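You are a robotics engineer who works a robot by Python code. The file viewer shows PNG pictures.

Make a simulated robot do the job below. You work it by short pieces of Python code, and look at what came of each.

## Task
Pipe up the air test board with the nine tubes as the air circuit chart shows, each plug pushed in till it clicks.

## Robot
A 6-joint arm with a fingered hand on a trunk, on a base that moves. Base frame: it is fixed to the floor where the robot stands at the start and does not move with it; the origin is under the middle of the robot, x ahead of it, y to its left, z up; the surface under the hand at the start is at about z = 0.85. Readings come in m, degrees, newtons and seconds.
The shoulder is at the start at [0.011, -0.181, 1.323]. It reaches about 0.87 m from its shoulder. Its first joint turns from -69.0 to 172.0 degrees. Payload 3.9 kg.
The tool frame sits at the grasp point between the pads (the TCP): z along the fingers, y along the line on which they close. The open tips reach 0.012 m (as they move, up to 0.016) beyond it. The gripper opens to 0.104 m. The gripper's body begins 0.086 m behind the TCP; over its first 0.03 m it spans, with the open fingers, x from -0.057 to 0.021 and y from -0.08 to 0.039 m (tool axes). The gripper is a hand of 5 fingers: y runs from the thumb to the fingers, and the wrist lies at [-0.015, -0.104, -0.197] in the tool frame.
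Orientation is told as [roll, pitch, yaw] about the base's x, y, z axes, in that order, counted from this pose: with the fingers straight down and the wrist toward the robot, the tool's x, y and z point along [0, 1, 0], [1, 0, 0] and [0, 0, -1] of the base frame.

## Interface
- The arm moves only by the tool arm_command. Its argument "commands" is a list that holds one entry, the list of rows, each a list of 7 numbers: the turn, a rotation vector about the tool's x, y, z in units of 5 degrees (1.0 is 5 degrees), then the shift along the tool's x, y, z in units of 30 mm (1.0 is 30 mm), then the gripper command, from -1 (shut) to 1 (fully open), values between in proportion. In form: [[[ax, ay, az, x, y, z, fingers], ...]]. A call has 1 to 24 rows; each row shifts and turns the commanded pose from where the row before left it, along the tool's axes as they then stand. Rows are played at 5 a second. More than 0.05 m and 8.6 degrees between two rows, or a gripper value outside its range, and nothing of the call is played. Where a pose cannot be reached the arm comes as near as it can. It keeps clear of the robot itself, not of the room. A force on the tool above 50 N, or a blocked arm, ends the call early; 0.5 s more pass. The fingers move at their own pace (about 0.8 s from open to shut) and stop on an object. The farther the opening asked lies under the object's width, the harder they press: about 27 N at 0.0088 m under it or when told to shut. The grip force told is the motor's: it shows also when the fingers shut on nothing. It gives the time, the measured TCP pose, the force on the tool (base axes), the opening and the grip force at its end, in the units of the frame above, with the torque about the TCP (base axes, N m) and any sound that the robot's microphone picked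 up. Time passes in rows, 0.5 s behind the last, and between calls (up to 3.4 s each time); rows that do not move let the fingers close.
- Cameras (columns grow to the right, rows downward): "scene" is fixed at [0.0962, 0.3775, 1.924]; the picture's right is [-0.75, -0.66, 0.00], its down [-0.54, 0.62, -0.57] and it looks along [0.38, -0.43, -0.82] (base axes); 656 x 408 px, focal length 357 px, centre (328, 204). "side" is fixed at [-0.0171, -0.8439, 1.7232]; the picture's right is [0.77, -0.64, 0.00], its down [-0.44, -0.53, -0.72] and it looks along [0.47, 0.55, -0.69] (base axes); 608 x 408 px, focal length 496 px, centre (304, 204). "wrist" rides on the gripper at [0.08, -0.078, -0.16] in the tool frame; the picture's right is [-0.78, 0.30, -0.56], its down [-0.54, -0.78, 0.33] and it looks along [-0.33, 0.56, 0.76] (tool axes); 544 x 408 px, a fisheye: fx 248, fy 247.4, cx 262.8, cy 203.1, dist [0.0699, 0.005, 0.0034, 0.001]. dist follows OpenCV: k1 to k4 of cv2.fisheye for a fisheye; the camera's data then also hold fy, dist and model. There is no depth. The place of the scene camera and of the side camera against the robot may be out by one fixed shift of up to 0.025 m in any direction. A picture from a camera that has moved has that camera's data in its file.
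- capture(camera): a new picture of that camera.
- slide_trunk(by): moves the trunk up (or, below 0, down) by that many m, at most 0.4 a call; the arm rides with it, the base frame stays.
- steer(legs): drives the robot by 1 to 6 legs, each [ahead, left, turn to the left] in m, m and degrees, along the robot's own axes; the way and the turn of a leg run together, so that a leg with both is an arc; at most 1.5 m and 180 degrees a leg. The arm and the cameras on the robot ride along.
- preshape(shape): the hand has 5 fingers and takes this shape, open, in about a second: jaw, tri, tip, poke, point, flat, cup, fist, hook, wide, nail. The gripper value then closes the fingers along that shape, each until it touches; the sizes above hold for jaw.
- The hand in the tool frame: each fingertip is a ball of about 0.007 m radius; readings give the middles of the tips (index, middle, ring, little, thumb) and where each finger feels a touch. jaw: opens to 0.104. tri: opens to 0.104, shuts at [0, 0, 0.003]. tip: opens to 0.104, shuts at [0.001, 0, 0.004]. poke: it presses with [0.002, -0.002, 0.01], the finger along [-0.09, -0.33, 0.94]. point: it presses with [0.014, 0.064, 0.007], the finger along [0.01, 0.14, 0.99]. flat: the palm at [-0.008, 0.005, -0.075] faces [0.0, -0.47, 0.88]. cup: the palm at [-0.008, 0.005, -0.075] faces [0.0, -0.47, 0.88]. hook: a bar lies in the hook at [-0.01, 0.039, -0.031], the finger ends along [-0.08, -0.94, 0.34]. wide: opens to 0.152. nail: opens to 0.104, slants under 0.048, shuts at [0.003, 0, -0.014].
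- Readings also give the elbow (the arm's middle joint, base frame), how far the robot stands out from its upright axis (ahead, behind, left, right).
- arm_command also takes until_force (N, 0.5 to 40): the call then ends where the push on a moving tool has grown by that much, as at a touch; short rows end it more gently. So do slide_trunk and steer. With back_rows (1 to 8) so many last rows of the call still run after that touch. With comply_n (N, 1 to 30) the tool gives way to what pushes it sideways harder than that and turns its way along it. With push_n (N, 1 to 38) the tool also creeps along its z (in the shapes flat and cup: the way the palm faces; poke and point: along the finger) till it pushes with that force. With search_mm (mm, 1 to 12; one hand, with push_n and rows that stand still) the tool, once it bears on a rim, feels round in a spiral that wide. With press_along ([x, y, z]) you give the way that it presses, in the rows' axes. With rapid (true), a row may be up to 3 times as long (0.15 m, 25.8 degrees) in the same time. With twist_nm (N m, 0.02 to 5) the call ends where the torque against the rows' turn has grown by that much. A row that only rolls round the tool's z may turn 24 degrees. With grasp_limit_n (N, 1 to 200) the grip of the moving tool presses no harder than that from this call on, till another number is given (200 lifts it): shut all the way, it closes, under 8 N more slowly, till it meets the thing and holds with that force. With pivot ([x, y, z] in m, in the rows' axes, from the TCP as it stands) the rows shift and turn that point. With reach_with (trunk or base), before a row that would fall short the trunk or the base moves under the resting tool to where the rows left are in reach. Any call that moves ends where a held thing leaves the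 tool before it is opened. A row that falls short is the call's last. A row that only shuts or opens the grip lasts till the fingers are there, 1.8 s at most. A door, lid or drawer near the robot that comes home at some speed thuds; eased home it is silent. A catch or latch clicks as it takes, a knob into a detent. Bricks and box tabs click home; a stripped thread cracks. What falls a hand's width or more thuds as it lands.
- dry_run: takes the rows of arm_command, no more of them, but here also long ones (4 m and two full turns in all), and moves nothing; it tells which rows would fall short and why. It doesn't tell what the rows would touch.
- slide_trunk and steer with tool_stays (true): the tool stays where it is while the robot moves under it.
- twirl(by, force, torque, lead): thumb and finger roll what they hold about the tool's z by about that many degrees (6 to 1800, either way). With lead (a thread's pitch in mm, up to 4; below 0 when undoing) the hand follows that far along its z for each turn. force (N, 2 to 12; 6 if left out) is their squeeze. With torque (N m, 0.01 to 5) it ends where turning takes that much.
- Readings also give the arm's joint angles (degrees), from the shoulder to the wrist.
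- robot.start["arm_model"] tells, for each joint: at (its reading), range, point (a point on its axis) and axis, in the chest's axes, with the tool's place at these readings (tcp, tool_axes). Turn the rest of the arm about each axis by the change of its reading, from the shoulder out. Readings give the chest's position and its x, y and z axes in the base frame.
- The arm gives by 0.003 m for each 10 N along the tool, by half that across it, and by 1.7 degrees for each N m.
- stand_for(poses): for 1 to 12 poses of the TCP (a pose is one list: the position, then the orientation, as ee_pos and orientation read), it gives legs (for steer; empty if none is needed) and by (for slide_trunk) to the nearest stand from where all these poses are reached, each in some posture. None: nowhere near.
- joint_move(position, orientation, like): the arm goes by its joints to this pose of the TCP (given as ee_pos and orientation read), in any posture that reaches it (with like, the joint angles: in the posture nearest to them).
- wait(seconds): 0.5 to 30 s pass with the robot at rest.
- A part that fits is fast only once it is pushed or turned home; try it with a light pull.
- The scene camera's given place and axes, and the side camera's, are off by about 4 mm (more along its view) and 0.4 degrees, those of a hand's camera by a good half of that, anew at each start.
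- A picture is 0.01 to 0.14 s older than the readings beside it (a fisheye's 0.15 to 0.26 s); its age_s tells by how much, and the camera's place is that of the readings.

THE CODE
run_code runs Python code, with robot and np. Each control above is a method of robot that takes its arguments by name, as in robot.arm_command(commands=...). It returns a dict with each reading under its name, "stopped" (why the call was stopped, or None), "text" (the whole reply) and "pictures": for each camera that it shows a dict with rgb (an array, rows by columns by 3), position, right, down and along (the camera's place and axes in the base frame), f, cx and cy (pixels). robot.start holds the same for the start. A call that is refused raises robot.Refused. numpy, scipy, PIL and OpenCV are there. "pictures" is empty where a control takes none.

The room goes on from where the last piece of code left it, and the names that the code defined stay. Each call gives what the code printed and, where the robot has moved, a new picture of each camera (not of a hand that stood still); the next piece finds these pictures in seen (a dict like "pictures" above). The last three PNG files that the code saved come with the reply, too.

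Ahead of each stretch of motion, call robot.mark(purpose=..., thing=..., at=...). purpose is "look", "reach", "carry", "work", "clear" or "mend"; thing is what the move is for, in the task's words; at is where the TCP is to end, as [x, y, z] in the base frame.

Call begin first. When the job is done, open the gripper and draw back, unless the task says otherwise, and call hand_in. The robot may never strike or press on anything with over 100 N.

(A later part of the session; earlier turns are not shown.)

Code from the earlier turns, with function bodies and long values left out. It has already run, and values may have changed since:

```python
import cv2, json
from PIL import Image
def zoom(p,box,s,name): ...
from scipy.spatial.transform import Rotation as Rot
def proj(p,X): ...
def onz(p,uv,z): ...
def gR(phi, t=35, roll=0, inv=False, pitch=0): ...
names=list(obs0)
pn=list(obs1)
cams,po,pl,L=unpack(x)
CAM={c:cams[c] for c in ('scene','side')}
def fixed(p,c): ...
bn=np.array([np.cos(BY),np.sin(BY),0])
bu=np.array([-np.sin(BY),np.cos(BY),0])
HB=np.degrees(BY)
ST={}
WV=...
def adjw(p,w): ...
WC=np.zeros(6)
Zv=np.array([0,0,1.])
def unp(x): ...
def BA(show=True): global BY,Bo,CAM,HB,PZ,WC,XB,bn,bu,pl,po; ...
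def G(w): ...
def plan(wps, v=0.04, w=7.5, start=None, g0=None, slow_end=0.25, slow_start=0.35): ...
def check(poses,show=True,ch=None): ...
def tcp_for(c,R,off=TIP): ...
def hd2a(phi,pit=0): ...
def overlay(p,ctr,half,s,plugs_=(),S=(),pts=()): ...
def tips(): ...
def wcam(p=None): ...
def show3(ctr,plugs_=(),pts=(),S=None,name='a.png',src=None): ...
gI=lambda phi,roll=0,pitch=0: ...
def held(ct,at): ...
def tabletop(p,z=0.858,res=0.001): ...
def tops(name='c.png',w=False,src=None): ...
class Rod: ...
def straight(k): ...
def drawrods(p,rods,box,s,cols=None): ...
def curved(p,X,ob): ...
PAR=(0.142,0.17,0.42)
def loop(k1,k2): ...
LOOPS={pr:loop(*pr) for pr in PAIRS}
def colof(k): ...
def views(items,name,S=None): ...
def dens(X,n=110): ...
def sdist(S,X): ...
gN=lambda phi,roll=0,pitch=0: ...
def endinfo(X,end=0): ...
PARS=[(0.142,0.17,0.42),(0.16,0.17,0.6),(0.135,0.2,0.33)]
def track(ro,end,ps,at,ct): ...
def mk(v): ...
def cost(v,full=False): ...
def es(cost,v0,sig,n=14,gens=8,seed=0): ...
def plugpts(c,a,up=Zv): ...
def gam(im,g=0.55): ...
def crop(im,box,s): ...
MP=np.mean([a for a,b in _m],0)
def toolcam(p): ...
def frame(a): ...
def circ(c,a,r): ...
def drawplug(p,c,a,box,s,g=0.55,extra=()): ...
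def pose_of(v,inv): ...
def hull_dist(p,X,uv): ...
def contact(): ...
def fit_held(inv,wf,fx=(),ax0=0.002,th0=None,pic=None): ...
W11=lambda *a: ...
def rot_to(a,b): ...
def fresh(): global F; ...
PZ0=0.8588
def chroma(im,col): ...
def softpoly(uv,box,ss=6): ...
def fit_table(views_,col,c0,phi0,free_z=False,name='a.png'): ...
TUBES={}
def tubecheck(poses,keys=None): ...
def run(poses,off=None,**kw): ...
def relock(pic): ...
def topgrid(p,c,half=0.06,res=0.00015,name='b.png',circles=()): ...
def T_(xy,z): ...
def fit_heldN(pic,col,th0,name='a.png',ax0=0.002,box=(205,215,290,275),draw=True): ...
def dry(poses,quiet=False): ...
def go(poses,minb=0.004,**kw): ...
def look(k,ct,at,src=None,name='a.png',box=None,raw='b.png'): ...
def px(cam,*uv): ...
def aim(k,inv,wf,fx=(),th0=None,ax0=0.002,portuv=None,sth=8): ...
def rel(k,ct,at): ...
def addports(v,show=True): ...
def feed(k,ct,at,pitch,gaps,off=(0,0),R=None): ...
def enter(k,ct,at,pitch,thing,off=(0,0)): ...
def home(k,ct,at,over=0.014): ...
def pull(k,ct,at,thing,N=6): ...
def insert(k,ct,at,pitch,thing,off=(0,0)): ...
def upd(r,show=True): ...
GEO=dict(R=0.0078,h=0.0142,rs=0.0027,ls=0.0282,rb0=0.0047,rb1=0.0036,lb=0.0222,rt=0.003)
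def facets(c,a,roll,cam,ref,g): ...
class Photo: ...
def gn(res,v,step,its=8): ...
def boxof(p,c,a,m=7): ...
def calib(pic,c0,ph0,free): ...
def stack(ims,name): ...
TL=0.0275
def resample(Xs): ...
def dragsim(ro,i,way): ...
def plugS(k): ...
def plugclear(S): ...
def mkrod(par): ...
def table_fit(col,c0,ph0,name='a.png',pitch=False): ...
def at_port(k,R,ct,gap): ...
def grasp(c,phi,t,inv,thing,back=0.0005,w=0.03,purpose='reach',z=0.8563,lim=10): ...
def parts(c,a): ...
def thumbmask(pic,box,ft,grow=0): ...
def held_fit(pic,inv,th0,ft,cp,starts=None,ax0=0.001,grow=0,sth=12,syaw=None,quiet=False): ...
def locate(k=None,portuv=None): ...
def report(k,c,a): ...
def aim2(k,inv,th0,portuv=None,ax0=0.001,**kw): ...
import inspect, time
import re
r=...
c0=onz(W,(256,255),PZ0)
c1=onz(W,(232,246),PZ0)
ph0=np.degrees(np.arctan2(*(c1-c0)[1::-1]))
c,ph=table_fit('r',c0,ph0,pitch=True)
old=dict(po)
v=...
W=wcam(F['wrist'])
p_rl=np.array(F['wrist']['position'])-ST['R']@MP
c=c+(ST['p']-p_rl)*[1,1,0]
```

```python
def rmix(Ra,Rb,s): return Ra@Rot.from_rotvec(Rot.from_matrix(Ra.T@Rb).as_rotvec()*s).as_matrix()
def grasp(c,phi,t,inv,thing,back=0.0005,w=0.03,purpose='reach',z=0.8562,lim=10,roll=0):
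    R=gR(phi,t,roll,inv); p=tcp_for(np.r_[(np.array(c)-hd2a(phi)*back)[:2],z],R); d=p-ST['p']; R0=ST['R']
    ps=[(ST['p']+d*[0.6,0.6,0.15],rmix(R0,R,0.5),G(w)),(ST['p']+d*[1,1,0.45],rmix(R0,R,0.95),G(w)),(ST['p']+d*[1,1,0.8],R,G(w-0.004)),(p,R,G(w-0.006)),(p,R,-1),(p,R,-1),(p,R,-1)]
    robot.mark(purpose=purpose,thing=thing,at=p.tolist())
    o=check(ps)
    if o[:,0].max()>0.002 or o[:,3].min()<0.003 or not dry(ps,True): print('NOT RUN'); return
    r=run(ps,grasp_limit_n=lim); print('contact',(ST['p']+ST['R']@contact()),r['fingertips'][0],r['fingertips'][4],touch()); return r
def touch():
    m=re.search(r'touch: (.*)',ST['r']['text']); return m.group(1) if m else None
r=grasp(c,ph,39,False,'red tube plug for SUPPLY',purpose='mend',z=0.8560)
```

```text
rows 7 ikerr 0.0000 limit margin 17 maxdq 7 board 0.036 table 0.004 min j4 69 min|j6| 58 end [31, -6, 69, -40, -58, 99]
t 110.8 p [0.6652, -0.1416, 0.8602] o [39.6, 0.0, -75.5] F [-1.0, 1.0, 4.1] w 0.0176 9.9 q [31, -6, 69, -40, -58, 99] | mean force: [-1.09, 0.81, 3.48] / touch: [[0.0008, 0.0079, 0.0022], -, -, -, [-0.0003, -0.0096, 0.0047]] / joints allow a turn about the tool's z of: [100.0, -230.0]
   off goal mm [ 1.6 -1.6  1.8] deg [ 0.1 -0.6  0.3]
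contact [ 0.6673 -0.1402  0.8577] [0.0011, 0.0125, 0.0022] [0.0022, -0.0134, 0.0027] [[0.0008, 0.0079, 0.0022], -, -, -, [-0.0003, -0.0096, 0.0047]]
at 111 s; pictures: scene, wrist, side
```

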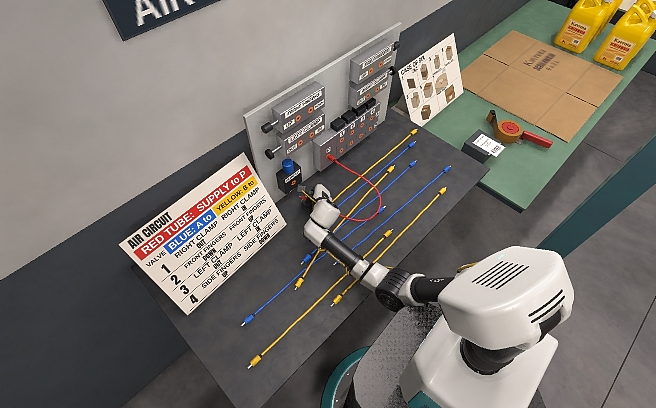

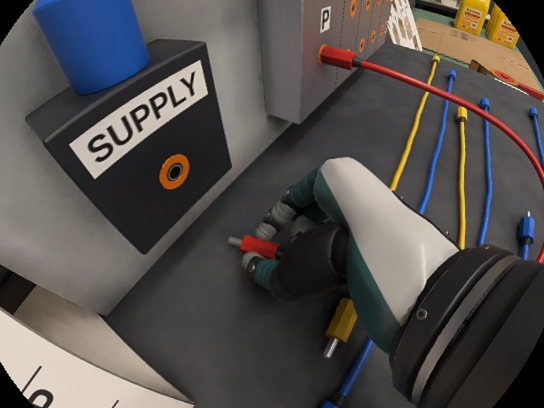

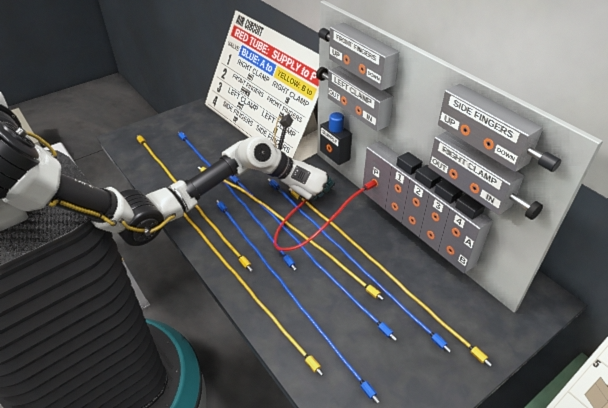

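```python
fresh(); relock(F['wrist'])
(c_,a_),im=held_fit(F['wrist'],False,33,np.array(ST['r']['fingertips'])[4],np.array([0.001,0,0.0028])); stack([im],'b.png')
aw=ST['R']@a_; print('world centre',ST['p']+ST['R']@c_,'pitch',np.degrees(np.arcsin(aw[2])),'head',np.degrees(np.arctan2(aw[1],aw[0])))
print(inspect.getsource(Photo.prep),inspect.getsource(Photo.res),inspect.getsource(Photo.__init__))
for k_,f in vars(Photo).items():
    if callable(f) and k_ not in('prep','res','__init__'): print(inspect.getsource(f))
print(GEO); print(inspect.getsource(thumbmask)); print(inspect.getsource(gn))
```

```text
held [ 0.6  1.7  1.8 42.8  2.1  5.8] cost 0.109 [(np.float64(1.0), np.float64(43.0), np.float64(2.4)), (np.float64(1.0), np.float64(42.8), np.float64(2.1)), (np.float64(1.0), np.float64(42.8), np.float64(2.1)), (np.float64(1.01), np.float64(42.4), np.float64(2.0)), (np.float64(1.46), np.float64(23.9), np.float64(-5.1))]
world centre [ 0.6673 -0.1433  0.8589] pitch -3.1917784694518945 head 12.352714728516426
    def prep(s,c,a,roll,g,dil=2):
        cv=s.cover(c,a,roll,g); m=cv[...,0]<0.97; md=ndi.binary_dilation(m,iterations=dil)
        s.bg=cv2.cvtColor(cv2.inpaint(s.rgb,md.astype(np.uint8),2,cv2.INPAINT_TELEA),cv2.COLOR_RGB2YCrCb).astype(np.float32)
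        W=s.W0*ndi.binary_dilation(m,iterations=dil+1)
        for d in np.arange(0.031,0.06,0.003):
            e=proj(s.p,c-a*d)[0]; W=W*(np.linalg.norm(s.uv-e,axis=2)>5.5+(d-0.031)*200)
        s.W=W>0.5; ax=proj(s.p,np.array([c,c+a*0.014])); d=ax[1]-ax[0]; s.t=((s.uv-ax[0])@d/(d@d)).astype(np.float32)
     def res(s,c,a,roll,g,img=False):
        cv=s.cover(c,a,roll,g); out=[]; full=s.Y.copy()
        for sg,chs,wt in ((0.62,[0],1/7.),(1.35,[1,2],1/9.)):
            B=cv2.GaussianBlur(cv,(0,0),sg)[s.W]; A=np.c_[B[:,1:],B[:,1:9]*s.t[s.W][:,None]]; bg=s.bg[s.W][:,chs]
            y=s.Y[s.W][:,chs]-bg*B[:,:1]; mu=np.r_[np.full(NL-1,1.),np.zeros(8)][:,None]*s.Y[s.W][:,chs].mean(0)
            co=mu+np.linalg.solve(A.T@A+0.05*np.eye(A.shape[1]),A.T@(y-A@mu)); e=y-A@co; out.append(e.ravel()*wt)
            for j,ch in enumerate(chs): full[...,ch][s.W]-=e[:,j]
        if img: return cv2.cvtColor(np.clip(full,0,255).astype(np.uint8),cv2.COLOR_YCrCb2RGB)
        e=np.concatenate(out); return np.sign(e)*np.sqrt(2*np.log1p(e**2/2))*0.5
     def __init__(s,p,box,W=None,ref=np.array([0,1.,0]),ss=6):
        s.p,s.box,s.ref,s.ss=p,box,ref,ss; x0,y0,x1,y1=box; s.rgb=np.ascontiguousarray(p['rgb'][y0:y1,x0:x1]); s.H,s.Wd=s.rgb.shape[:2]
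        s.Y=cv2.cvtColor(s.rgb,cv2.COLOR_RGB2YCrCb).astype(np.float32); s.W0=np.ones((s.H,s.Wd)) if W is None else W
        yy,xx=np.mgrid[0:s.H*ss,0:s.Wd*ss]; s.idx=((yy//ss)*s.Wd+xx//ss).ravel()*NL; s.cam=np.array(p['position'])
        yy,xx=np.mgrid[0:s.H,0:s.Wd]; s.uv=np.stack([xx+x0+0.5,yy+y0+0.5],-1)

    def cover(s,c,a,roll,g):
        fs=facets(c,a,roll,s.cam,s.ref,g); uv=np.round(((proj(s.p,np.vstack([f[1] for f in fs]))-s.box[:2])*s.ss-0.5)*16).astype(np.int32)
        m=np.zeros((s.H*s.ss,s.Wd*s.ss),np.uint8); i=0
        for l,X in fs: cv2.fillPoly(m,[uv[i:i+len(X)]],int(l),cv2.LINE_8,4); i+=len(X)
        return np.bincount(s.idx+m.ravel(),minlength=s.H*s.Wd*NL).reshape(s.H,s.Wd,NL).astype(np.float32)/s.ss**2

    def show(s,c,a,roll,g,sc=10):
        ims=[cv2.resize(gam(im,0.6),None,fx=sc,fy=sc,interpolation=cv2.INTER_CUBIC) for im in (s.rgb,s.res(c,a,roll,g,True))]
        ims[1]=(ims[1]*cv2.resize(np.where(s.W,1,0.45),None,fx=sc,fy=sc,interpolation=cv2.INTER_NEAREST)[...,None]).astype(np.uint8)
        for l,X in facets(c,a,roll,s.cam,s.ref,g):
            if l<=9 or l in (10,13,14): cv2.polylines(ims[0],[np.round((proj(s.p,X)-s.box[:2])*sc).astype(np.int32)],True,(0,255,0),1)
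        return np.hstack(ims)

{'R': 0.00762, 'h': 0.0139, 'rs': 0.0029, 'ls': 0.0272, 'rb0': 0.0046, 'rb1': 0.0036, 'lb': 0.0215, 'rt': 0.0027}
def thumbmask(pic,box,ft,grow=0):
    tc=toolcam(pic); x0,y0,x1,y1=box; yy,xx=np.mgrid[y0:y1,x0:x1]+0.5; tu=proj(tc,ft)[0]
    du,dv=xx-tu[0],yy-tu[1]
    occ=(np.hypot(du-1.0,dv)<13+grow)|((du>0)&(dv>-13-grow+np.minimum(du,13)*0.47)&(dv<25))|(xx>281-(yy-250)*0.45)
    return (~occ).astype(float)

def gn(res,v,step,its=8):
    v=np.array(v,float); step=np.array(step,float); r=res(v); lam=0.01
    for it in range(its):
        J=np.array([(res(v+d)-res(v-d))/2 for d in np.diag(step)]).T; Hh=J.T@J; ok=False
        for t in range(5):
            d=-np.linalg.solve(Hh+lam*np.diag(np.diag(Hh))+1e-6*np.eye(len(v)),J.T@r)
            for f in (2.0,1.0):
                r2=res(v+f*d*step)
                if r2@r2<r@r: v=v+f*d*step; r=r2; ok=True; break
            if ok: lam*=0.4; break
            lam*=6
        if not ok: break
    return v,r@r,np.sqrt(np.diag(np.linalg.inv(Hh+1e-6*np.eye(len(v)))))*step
at 111 s; pictures: b.png
```

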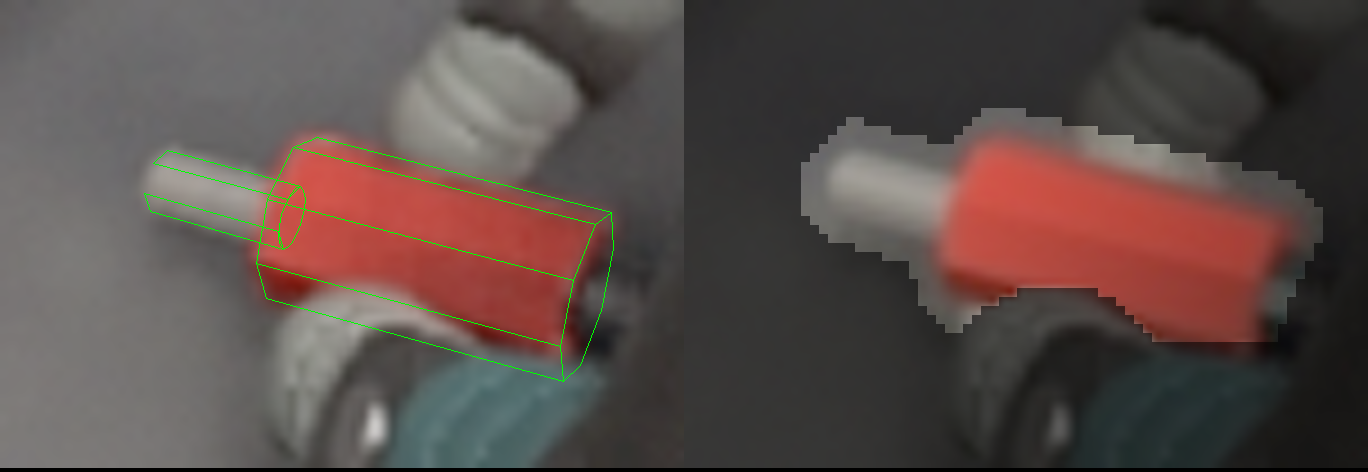

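```python
def liftrows(h=0.025,drift=np.zeros(3)):
    p0,R0=ST['p'].copy(),ST['R'].copy()
    return [(p0+Zv*z+drift*s,R0,-1) for z,s in ((0.002,0),(0.007,0),(0.015,0.3),(h,1))]
ctn=np.array([0.001,0.0007,0.0035]); atn=pose_of([0,0,0,28,0],False)[1]
Rf=gR(HB,36,18); tip=po['S']-bn*0.0045; pf=tip-Rf@(ctn+atn*TL)
L=liftrows(0.024,-bn*0.004)
ps=L+plan([(L[-1][0]+[-0.006,0.006,0.035],gR(8,38,9),-1),(pf-bn*0.012+[0,0,-0.004],Rf,-1),(pf,Rf,-1)],v=0.022,w=5,start=L[-1][:2],g0=-1,slow_start=0.6)
robot.mark(purpose='carry',thing='red tube plug to SUPPLY',at=pf.tolist())
r=go(ps,minb=0.003)
if r: ct,at=aim2('S',False,30)
```

```text
rows 11 ikerr 0.0000 limit margin 14 maxdq 5 board 0.032 table 0.007 min j4 69 min|j6| 57 end [43, -9, 73, -32, -86, 109]
t 113.5 p [0.6598, -0.1166, 0.9477] o [35.7, 18.0, -93.9] F [-0.2, 0.4, 0.3] w 0.0166 4.8 q [43, -10, 74, -33, -87, 109] | touch: [[0.0009, 0.0078, 0.0035], -, -, -, [0.0018, -0.0069, 0.0027]] / joints allow a turn about the tool's z of: [70.0, -270.0]
   off goal mm [-2.3  0.8 -0.6] deg [ 0.   0.3 -0.1]
hand [ 0.6599 -0.1165  0.9465] shift [0. 0. 0.] []
held [ 0.2  1.3  2.8 16.1 -1.8  7.2] cost 0.180 [(np.float64(1.0), np.float64(16.9), np.float64(-1.6)), (np.float64(1.01), np.float64(15.2), np.float64(-2.1)), (np.float64(1.04), np.float64(16.9), np.float64(-1.7)), (np.float64(1.05), np.float64(16.5), np.float64(-0.4)), (np.float64(1.05), np.float64(17.9), np.float64(-0.9))]
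tip (n,u,z) mm [-9.2 -0.8  3.6] pitch 19.3 yaw -4.6
at 113 s; pictures: scene, wrist, side, b.png, a.png
```

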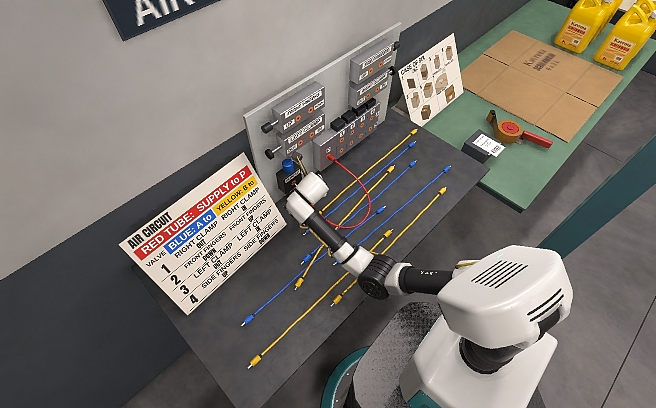

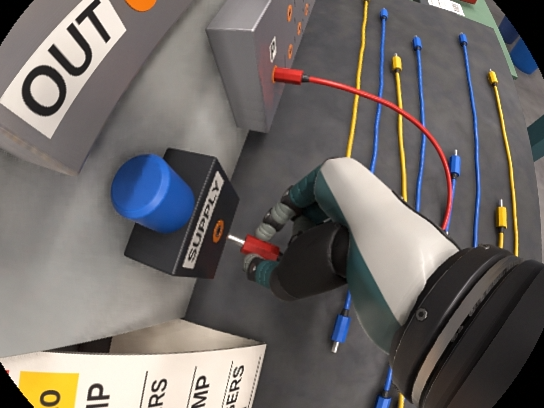

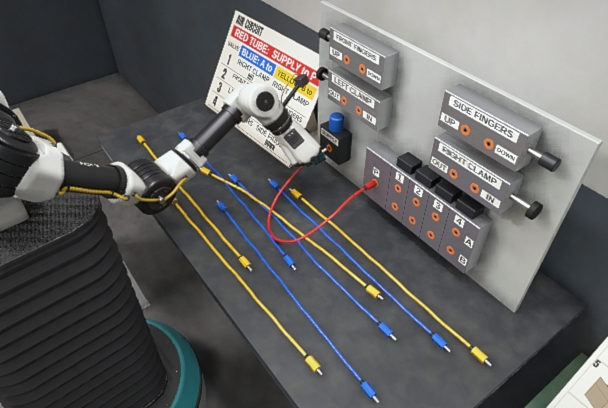

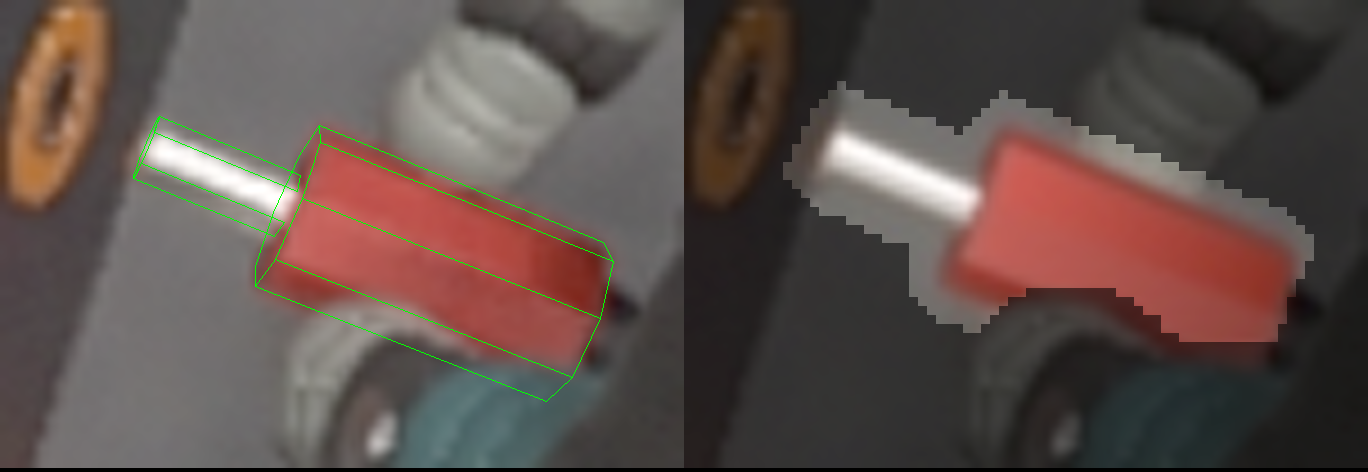

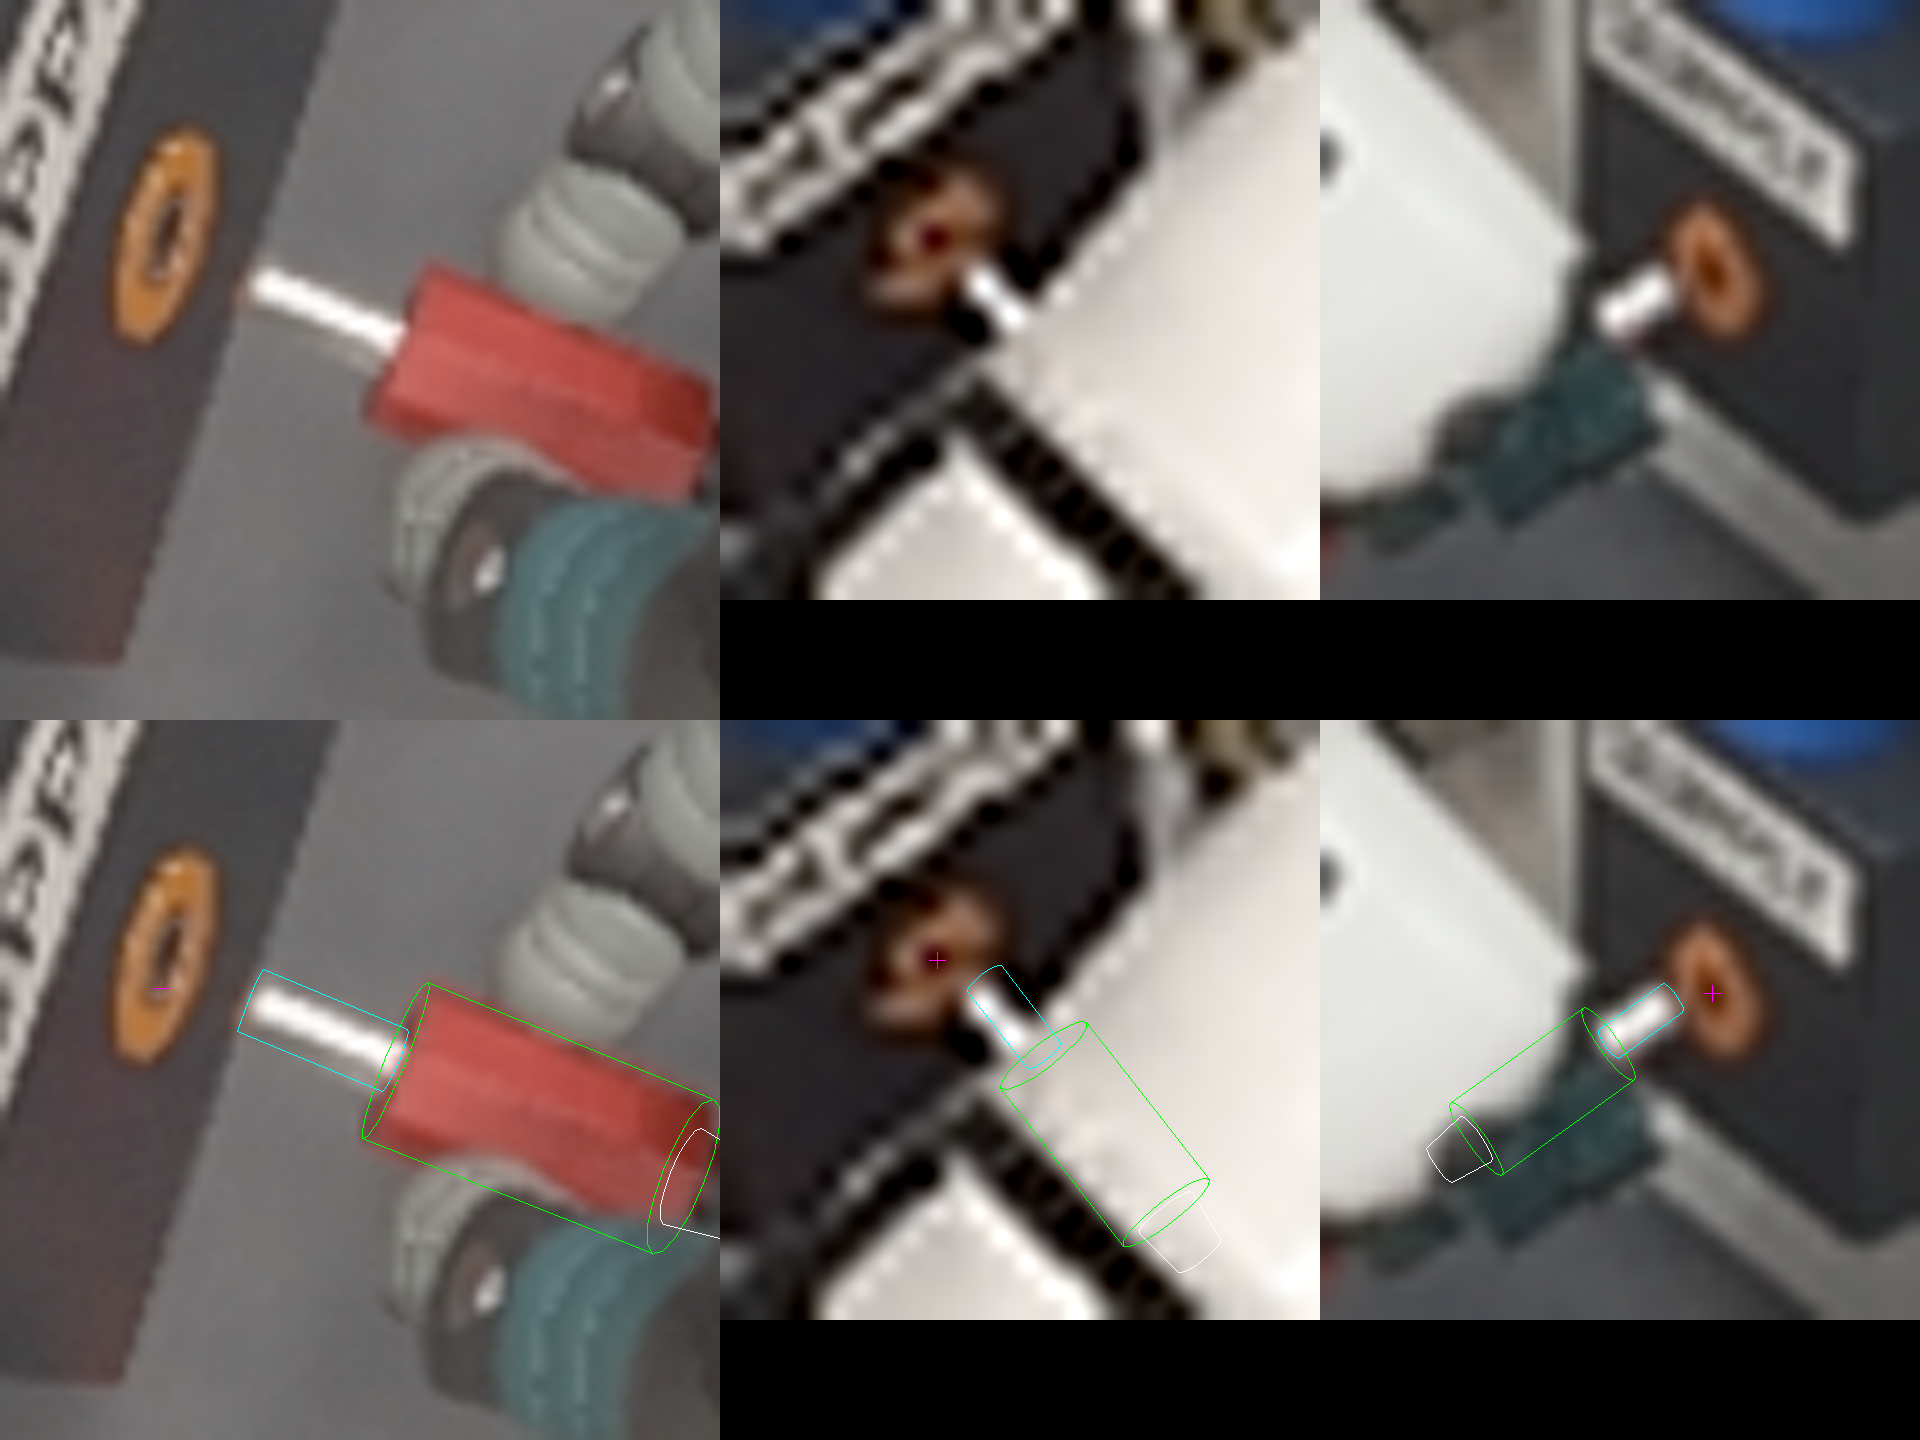

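```python
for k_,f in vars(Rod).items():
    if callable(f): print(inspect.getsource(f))
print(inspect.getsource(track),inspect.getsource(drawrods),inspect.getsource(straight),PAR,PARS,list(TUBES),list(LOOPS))
Image.fromarray(np.hstack([crop(F['side']['rgb'],(255,130,385,255),7),cv2.resize(crop(F['scene']['rgb'],(270,140,395,265),7),(875,875))])).save('a.png')
```

```text
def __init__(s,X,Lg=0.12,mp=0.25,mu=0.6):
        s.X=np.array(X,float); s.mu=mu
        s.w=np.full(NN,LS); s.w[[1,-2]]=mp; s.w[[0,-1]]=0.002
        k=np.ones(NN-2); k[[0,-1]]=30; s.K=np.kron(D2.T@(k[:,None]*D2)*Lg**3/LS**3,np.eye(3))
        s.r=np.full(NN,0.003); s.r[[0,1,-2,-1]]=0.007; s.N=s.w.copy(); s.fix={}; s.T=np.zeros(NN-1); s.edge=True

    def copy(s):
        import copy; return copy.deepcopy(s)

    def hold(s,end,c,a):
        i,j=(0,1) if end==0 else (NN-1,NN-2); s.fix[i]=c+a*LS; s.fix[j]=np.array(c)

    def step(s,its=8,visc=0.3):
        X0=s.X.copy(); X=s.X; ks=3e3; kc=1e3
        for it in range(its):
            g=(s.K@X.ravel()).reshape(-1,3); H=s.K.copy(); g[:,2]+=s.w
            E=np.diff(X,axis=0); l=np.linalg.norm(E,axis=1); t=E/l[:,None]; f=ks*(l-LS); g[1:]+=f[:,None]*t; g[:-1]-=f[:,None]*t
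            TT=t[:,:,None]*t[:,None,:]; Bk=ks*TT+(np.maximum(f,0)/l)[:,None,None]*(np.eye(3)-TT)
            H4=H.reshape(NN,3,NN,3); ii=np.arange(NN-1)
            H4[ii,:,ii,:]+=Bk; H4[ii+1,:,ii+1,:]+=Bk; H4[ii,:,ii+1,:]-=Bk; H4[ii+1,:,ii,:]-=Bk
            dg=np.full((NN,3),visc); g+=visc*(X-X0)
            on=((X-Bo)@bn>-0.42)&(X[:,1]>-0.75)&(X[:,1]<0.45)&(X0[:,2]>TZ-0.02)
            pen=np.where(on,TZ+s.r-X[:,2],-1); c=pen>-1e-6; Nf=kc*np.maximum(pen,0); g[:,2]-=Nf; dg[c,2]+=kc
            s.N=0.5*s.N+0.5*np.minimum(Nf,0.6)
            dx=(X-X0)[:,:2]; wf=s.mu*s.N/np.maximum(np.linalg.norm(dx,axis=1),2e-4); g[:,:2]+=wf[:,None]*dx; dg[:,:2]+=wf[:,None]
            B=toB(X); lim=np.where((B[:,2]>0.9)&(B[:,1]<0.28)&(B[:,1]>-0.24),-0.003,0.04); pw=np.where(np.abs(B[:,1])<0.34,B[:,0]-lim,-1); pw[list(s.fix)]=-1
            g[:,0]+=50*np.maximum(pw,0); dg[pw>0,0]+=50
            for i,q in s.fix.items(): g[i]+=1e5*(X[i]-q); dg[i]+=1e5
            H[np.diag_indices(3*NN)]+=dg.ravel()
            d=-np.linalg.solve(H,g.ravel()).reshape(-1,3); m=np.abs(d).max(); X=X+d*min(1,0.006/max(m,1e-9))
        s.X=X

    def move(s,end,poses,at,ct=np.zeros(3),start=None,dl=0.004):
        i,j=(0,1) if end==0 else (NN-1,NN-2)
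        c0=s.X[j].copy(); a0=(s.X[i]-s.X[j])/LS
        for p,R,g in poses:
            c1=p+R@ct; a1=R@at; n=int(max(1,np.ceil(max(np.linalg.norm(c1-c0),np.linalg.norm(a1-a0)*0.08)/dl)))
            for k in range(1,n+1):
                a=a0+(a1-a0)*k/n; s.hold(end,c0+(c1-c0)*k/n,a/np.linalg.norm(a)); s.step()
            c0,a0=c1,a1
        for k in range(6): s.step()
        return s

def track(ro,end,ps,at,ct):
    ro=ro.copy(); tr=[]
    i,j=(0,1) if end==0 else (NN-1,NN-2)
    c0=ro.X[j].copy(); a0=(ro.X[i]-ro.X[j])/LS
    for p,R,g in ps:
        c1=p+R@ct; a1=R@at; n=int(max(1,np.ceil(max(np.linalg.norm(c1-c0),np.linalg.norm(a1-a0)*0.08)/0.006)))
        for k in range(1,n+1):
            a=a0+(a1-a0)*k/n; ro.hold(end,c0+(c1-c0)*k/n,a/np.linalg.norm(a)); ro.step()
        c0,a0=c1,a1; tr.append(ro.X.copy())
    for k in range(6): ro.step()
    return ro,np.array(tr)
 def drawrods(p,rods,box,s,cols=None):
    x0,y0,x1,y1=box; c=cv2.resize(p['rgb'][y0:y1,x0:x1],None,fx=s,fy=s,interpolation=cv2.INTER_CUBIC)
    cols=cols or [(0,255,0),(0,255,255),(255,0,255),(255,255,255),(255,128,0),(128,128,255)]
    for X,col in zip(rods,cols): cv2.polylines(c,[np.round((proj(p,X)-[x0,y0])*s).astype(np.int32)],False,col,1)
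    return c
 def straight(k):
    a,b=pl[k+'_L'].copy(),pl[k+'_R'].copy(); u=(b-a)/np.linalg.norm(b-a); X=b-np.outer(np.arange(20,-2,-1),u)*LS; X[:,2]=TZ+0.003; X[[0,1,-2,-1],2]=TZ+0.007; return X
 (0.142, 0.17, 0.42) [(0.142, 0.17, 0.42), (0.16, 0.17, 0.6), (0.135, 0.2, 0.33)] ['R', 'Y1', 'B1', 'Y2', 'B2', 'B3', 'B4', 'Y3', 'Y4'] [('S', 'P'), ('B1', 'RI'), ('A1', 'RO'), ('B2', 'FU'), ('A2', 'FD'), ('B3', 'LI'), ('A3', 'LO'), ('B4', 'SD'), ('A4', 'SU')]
at 113 s; pictures: a.png
```

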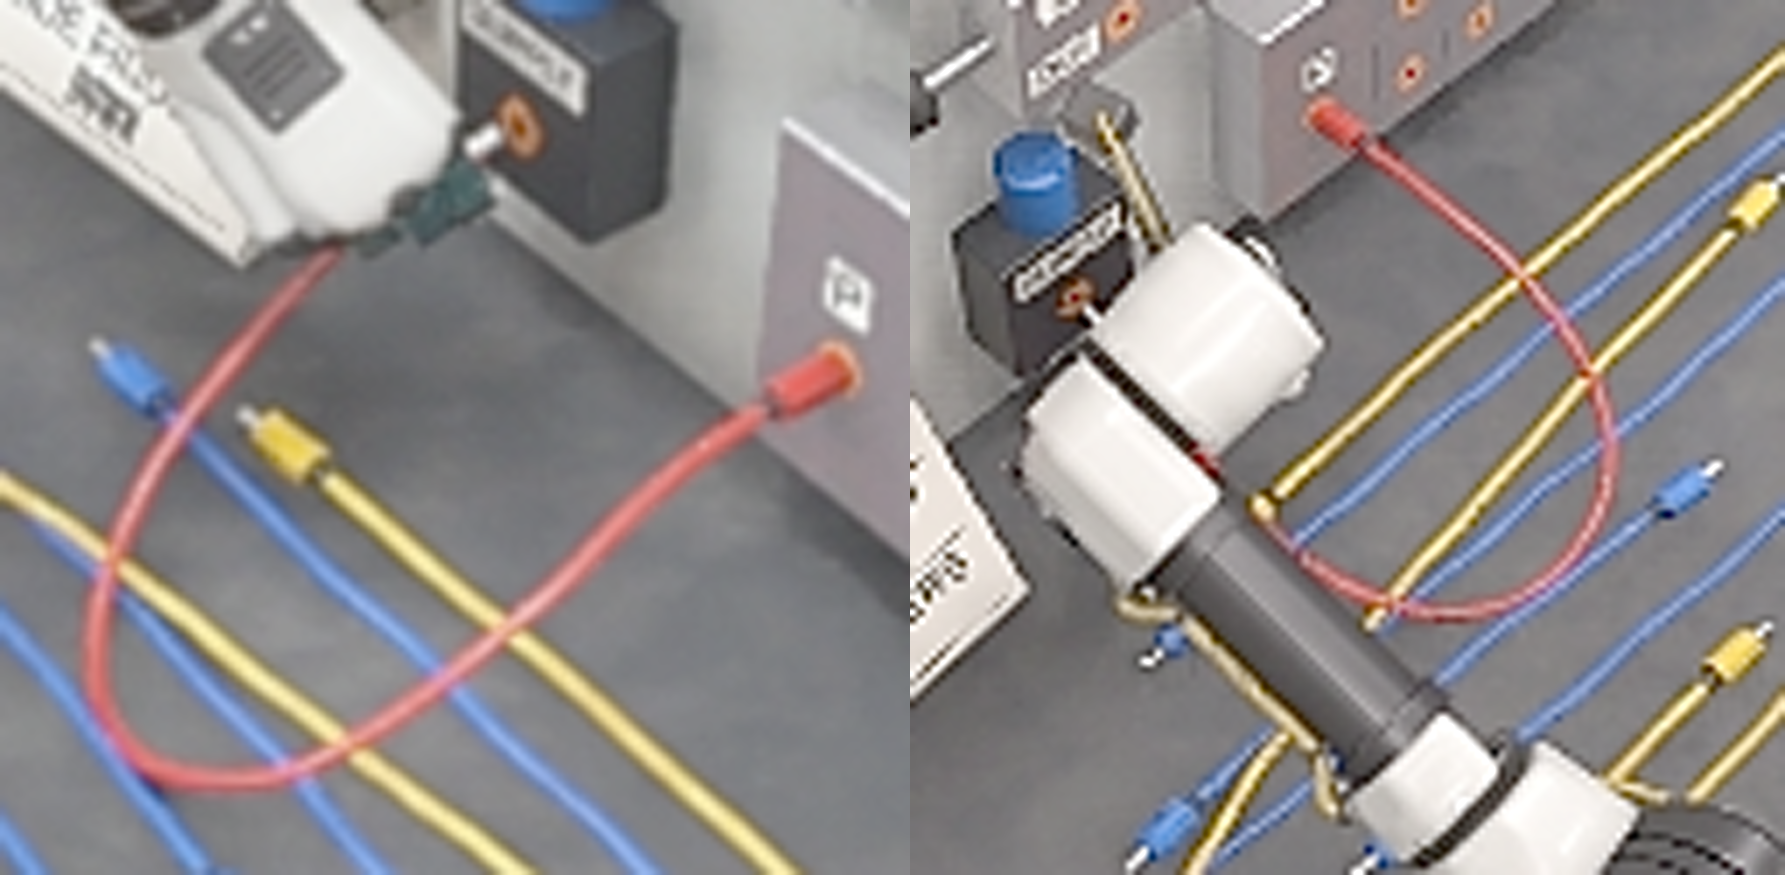

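```python
uvS=px('wrist',(166,237)); locate('S',uvS)
cW=ST['p']+ST['R']@ct; rods=[]
print(type(LOOPS[('S','P')]))
base=LOOPS[('S','P')]; X0=base.X if hasattr(base,'X') else base
print(X0[[0,1,-2,-1]])
for th,ya in ((8,-1.8),(16,-1.8),(24,-4),(32,-6)):
    ro=Rod(X0.copy(),*PAR); aw=ST['R']@pose_of([0,0,0,th,ya],False)[1]
    e0=0 if np.linalg.norm(X0[0]-po['S'])<0.05 else 1
    ro.hold(1-e0,po['P']-bn*0.0139,bn); ro.hold(e0,cW,aw)
    for i in range(25): ro.step()
    rods.append(ro.X.copy()); print(th,'pitch',np.degrees(np.arcsin(aw[2])).round(1),'min z',ro.X[:,2].min().round(3))
Image.fromarray(np.hstack([drawrods(fixed(F['side'],'side'),rods,(255,130,385,255),7),drawrods(fixed(F['scene'],'scene'),rods,(270,140,395,265),7)])).save('a.png')
```

```text
hand [ 0.6597 -0.1139  0.9463] shift [-0.3  2.7 -0.2] ['S']
<class 'Rod'>
[[ 0.7121 -0.1211  0.9515]
 [ 0.6822 -0.1192  0.9515]
 [ 0.6715 -0.2888  0.9541]
 [ 0.7014 -0.2907  0.9542]]
8 pitch 26.9 min z 0.854
16 pitch 19.3 min z 0.854
24 pitch 12.4 min z 0.854
32 pitch 5.4 min z 0.854
at 113 s; pictures: a.png
```

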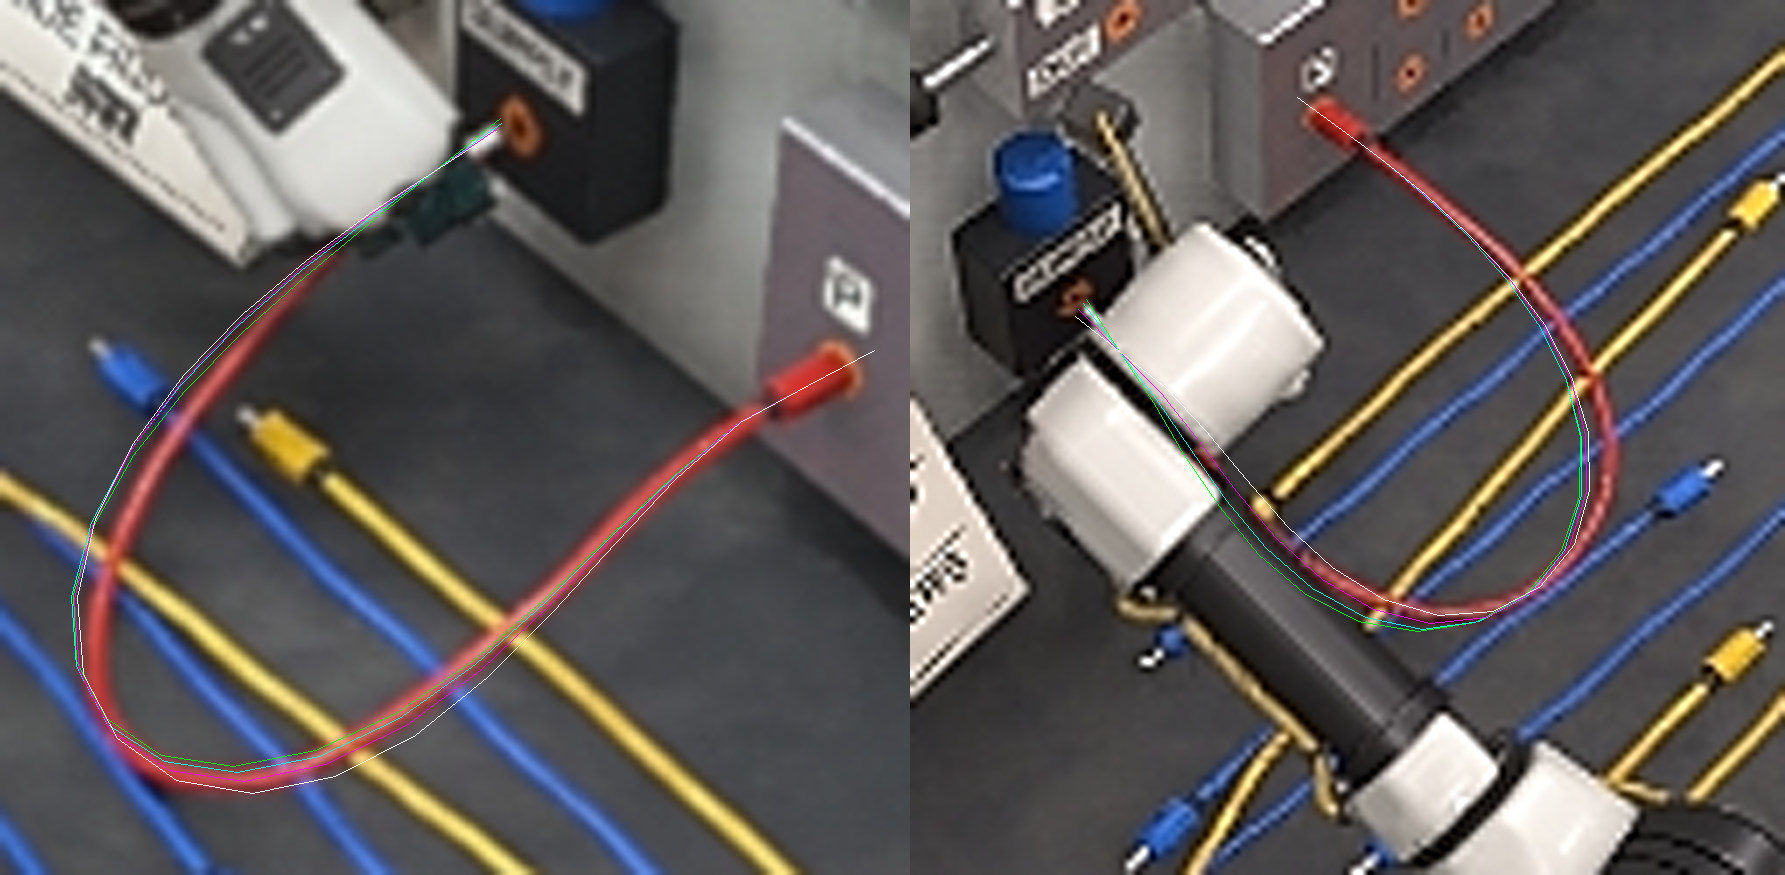

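```python
W=wcam(F['wrist']); im=cv2.resize(gam(F['wrist']['rgb'],0.7),None,fx=3.4,fy=3.4,interpolation=cv2.INTER_CUBIC)
def ring(k,r=0.0088): 
    t=np.linspace(0,2*np.pi,40); return po[k]+np.outer(np.cos(t),bu)*r+np.outer(np.sin(t),Zv)*r
for k in names:
    if (po[k]-W['position'])@W['along']>0.0: cv2.polylines(im,[np.round(proj(W,ring(k))*3.4).astype(np.int32)],True,(0,255,0),1)
for k in pn:
    u=proj(W,pl[k])[0]*3.4; cv2.drawMarker(im,(int(u[0]),int(u[1])),(255,0,255),cv2.MARKER_CROSS,12,1)
Image.fromarray(im).save('a.png')
print(ST['r']['ee_pos'],ST['r']['orientation'],F['wrist']['position'],F['wrist'].keys())
```

```text
[0.6598, -0.1166, 0.9477] [35.7, 18.0, -93.9] [ 0.6333 -0.0948  1.1379] dict_keys(['position', 'right', 'down', 'along', 'f', 'cx', 'cy', 'fy', 'dist', 'model', 'age_s', 'rgb'])
at 113 s; pictures: a.png
```

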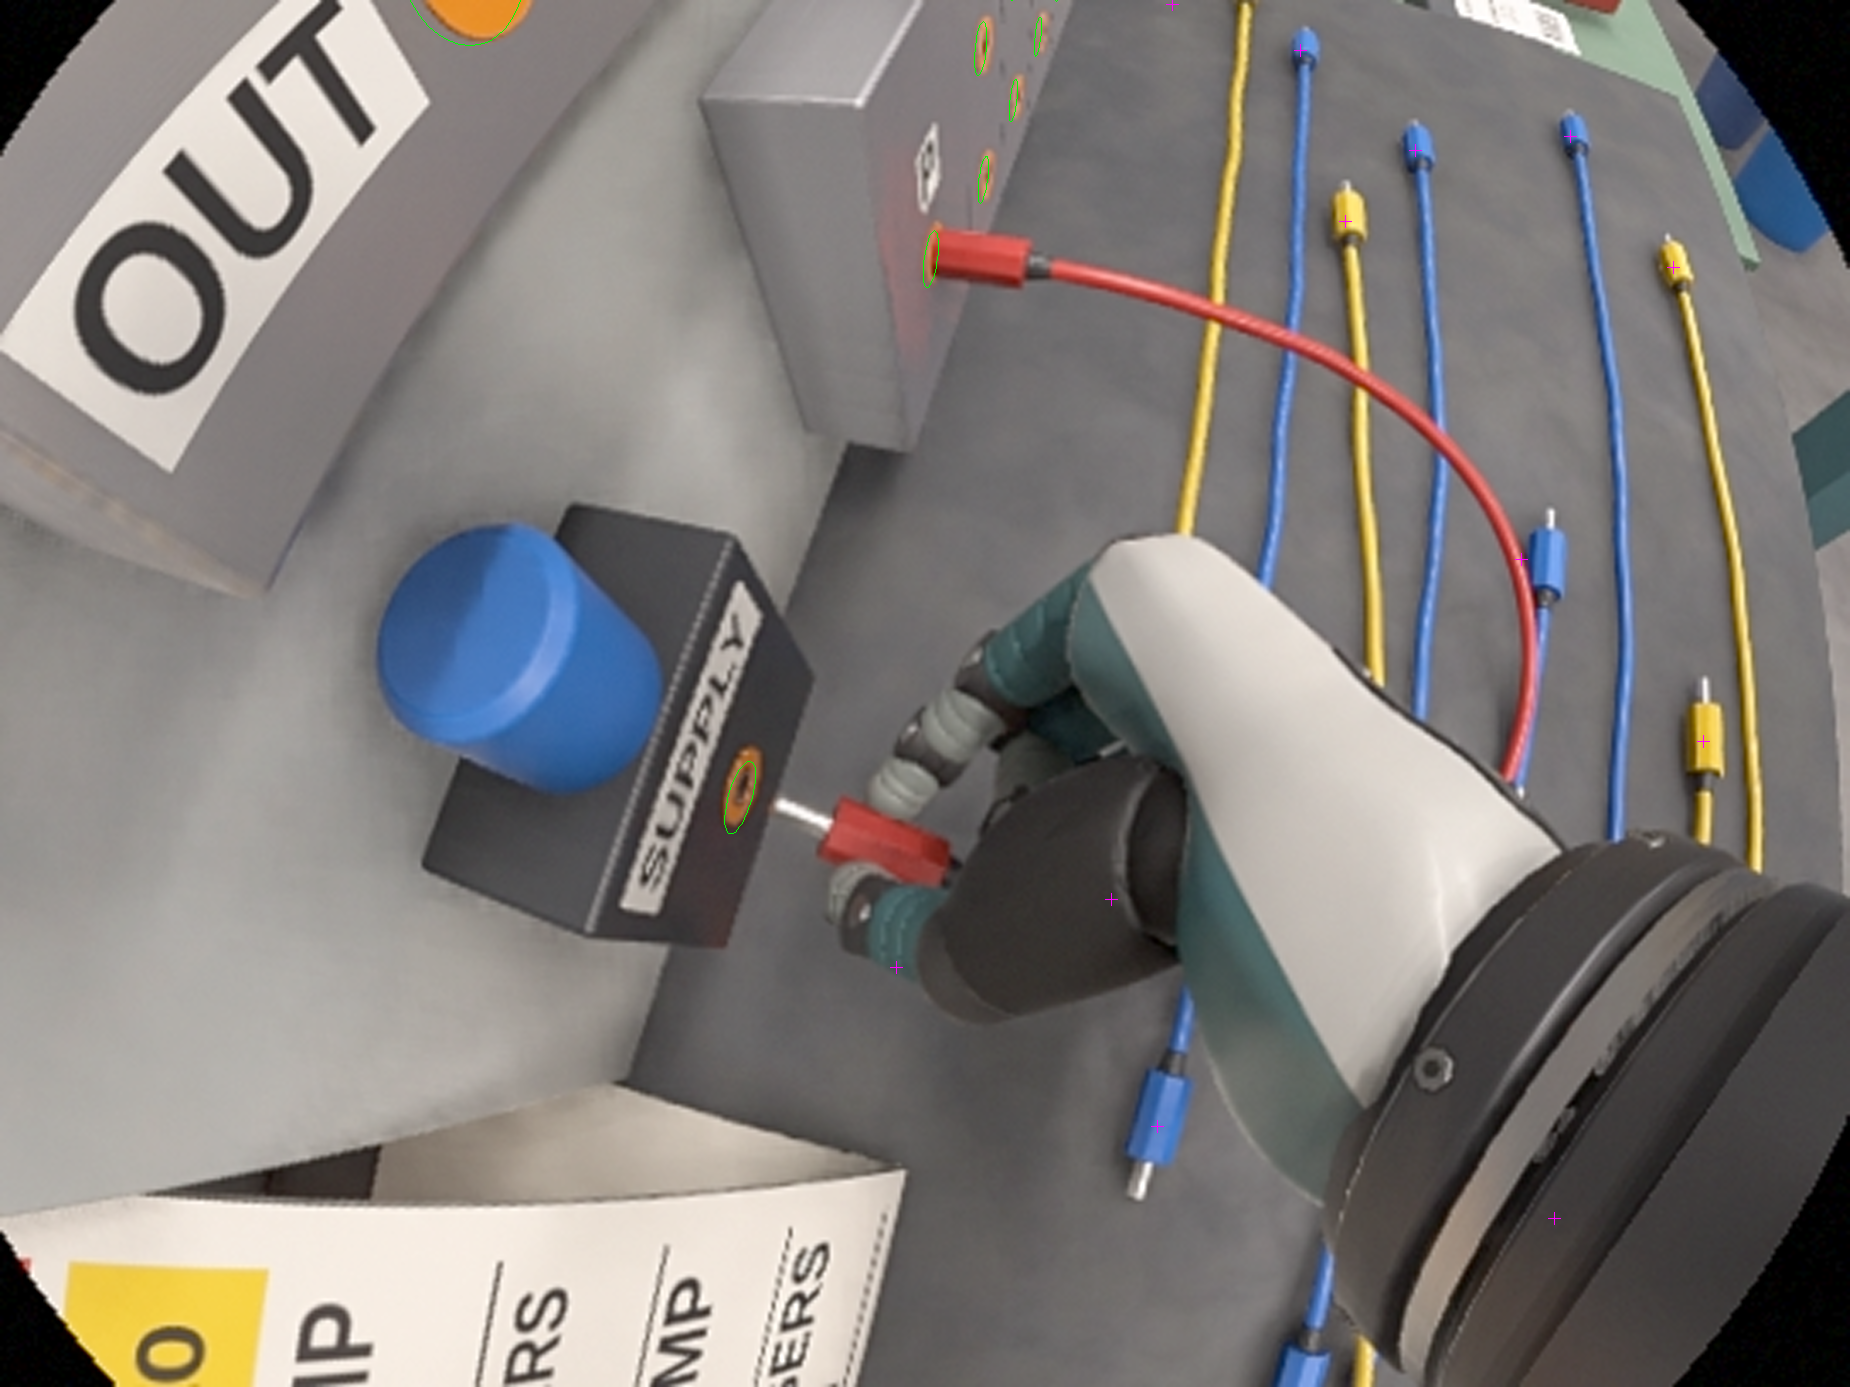

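```python
W=wcam(F['wrist']); cams={'wrist':W,'scene':CAM['scene'],'side':CAM['side']}; sc={'wrist':9,'scene':25,'side':15}
def jac(p,X): return np.array([(proj(p,X+d*0.001)[0]-proj(p,X-d*0.001)[0])/2 for d in (bn,bu,Zv)]).T
J={c:jac(cams[c],po['S']-bn*0.004) for c in cams}
for c in J: print(c,J[c].round(3).tolist())
for nm,D in (('before',{'wrist':(235-186,300-286),'side':(1692-1712,268-271),'scene':(965-933,255-238)}),('now',{'wrist':(250-166,281-237),'side':(1672-1712,278-271),'scene':(968-933,268-238)})):
    for use in (('wrist','side'),('wrist','scene'),('wrist','side','scene')):
        A=np.vstack([J[c]/0.3 for c in use]); b=np.concatenate([np.array(D[c])/sc[c]/0.3 for c in use]); x=np.linalg.lstsq(A,b,rcond=None)[0]
        print(nm,use,x.round(1),'res',((A@x-b)*0.3).round(2),np.sqrt(np.diag(np.linalg.inv(A.T@A))).round(1))
u,v=proj(CAM['side'],po['S'])[0]; print(u,v)
np.set_printoptions(linewidth=220)
print(F['side']['rgb'][int(v)-4:int(v)+7,int(u)-10:int(u)+5,2])
u,v=proj(CAM['scene'],po['S'])[0]; print(u,v)
print(F['scene']['rgb'][int(v)-3:int(v)+8,int(u)-3:int(u)+9,2])
```

```text
wrist [[-1.161, -0.392, -0.314], [-0.34, 1.192, -0.239]]
scene [[-0.195, -0.216, -0.022], [-0.162, 0.162, -0.18]]
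side [[0.309, -0.247, 0.013], [-0.144, -0.193, -0.317]]
before ('wrist', 'side') [-5.4  0.2  2.5] res [-0.09 -0.08 -0.35  0.13] [0.4 0.2 1. ]
before ('wrist', 'scene') [-5.  0.  1.] res [ 0.07 -0.03 -0.33 -0.04] [0.9 0.4 2.7]
before ('wrist', 'side', 'scene') [-5.4  0.2  2.4] res [-0.01 -0.08 -0.34  0.19 -0.32 -0.2 ] [0.4 0.2 0.9]
now ('wrist', 'side') [-8.8  1.7  0.9] res [-0.11 -0.1  -0.45  0.17] [0.4 0.2 1. ]
now ('wrist', 'scene') [-9.9  2.1  4.1] res [ 0.   -0.   -0.02 -0.  ] [0.9 0.4 2.7]
now ('wrist', 'side', 'scene') [-8.9  1.7  1.3] res [-0.11 -0.17 -0.48  0.07 -0.07  0.28] [0.4 0.2 0.9]
329.15343226762394 148.2019738562794
[[114  40  26  34  35  32  27  19  35  61  37  18  25  30  28]
 [163  72  28  33  34  33  22  29  62  56  69  31  18  30  31]
 [193 113  42  31  31  25  18  30  56  28  47  42  21  27  33]
 [149  74  29  26  23  41  57  29  52  10  17  58  30  20  30]
 [102  39  22  20  59 135 168  77  54  16   1  44  45  24  26]
 [ 88  36  50 100 152 230 225 110  42  36  19  46  48  24  24]
 [ 79  30 100 222 229 208 140  75  27  44  47  50  39  20  23]
 [ 61  25  89 198 159 111  50  27  17  25  45  50  28  18  27]
 [ 47  31  52  95  83  40  19  22  21  19  25  26  21  24  31]
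 [ 33  52  53  49  48  36  23  24  28  26  23  24  26  30  29]
 [ 48  51  50  46  49  72  50  34  26  27  29  29  29  30  30]]
293.68779713610735 182.6350916796408
[[147   6   2   6   8  11  18  24  25  23  16   0]
 [  5   4   1   0  62  28  12  22  22  19   0 108]
 [ 13   4  24  63  57  56   9  21  19   0  59 182]
 [ 20   4  73   0  15  13   2  21   5  64 182 172]
 [ 15   0  31  32  54  82   0   0   6 159 162 173]
 [ 13  49  72  41  15 255  86   1 175 165 166 186]
 [ 15   8   3   1   0  38 255 155 171 169 177 185]
 [ 20  20  20  17   4   0 127 164 177 181 185 193]
 [ 22  20  21  13  38 106 168 154 187 190 194 198]
 [ 22  21  14  35  80  24 132 161 199 189 200 204]
 [ 17  14  49  47  11   9  16 141 172 214 211 211]]
at 113 s; pictures: none, as the robot has not moved
```

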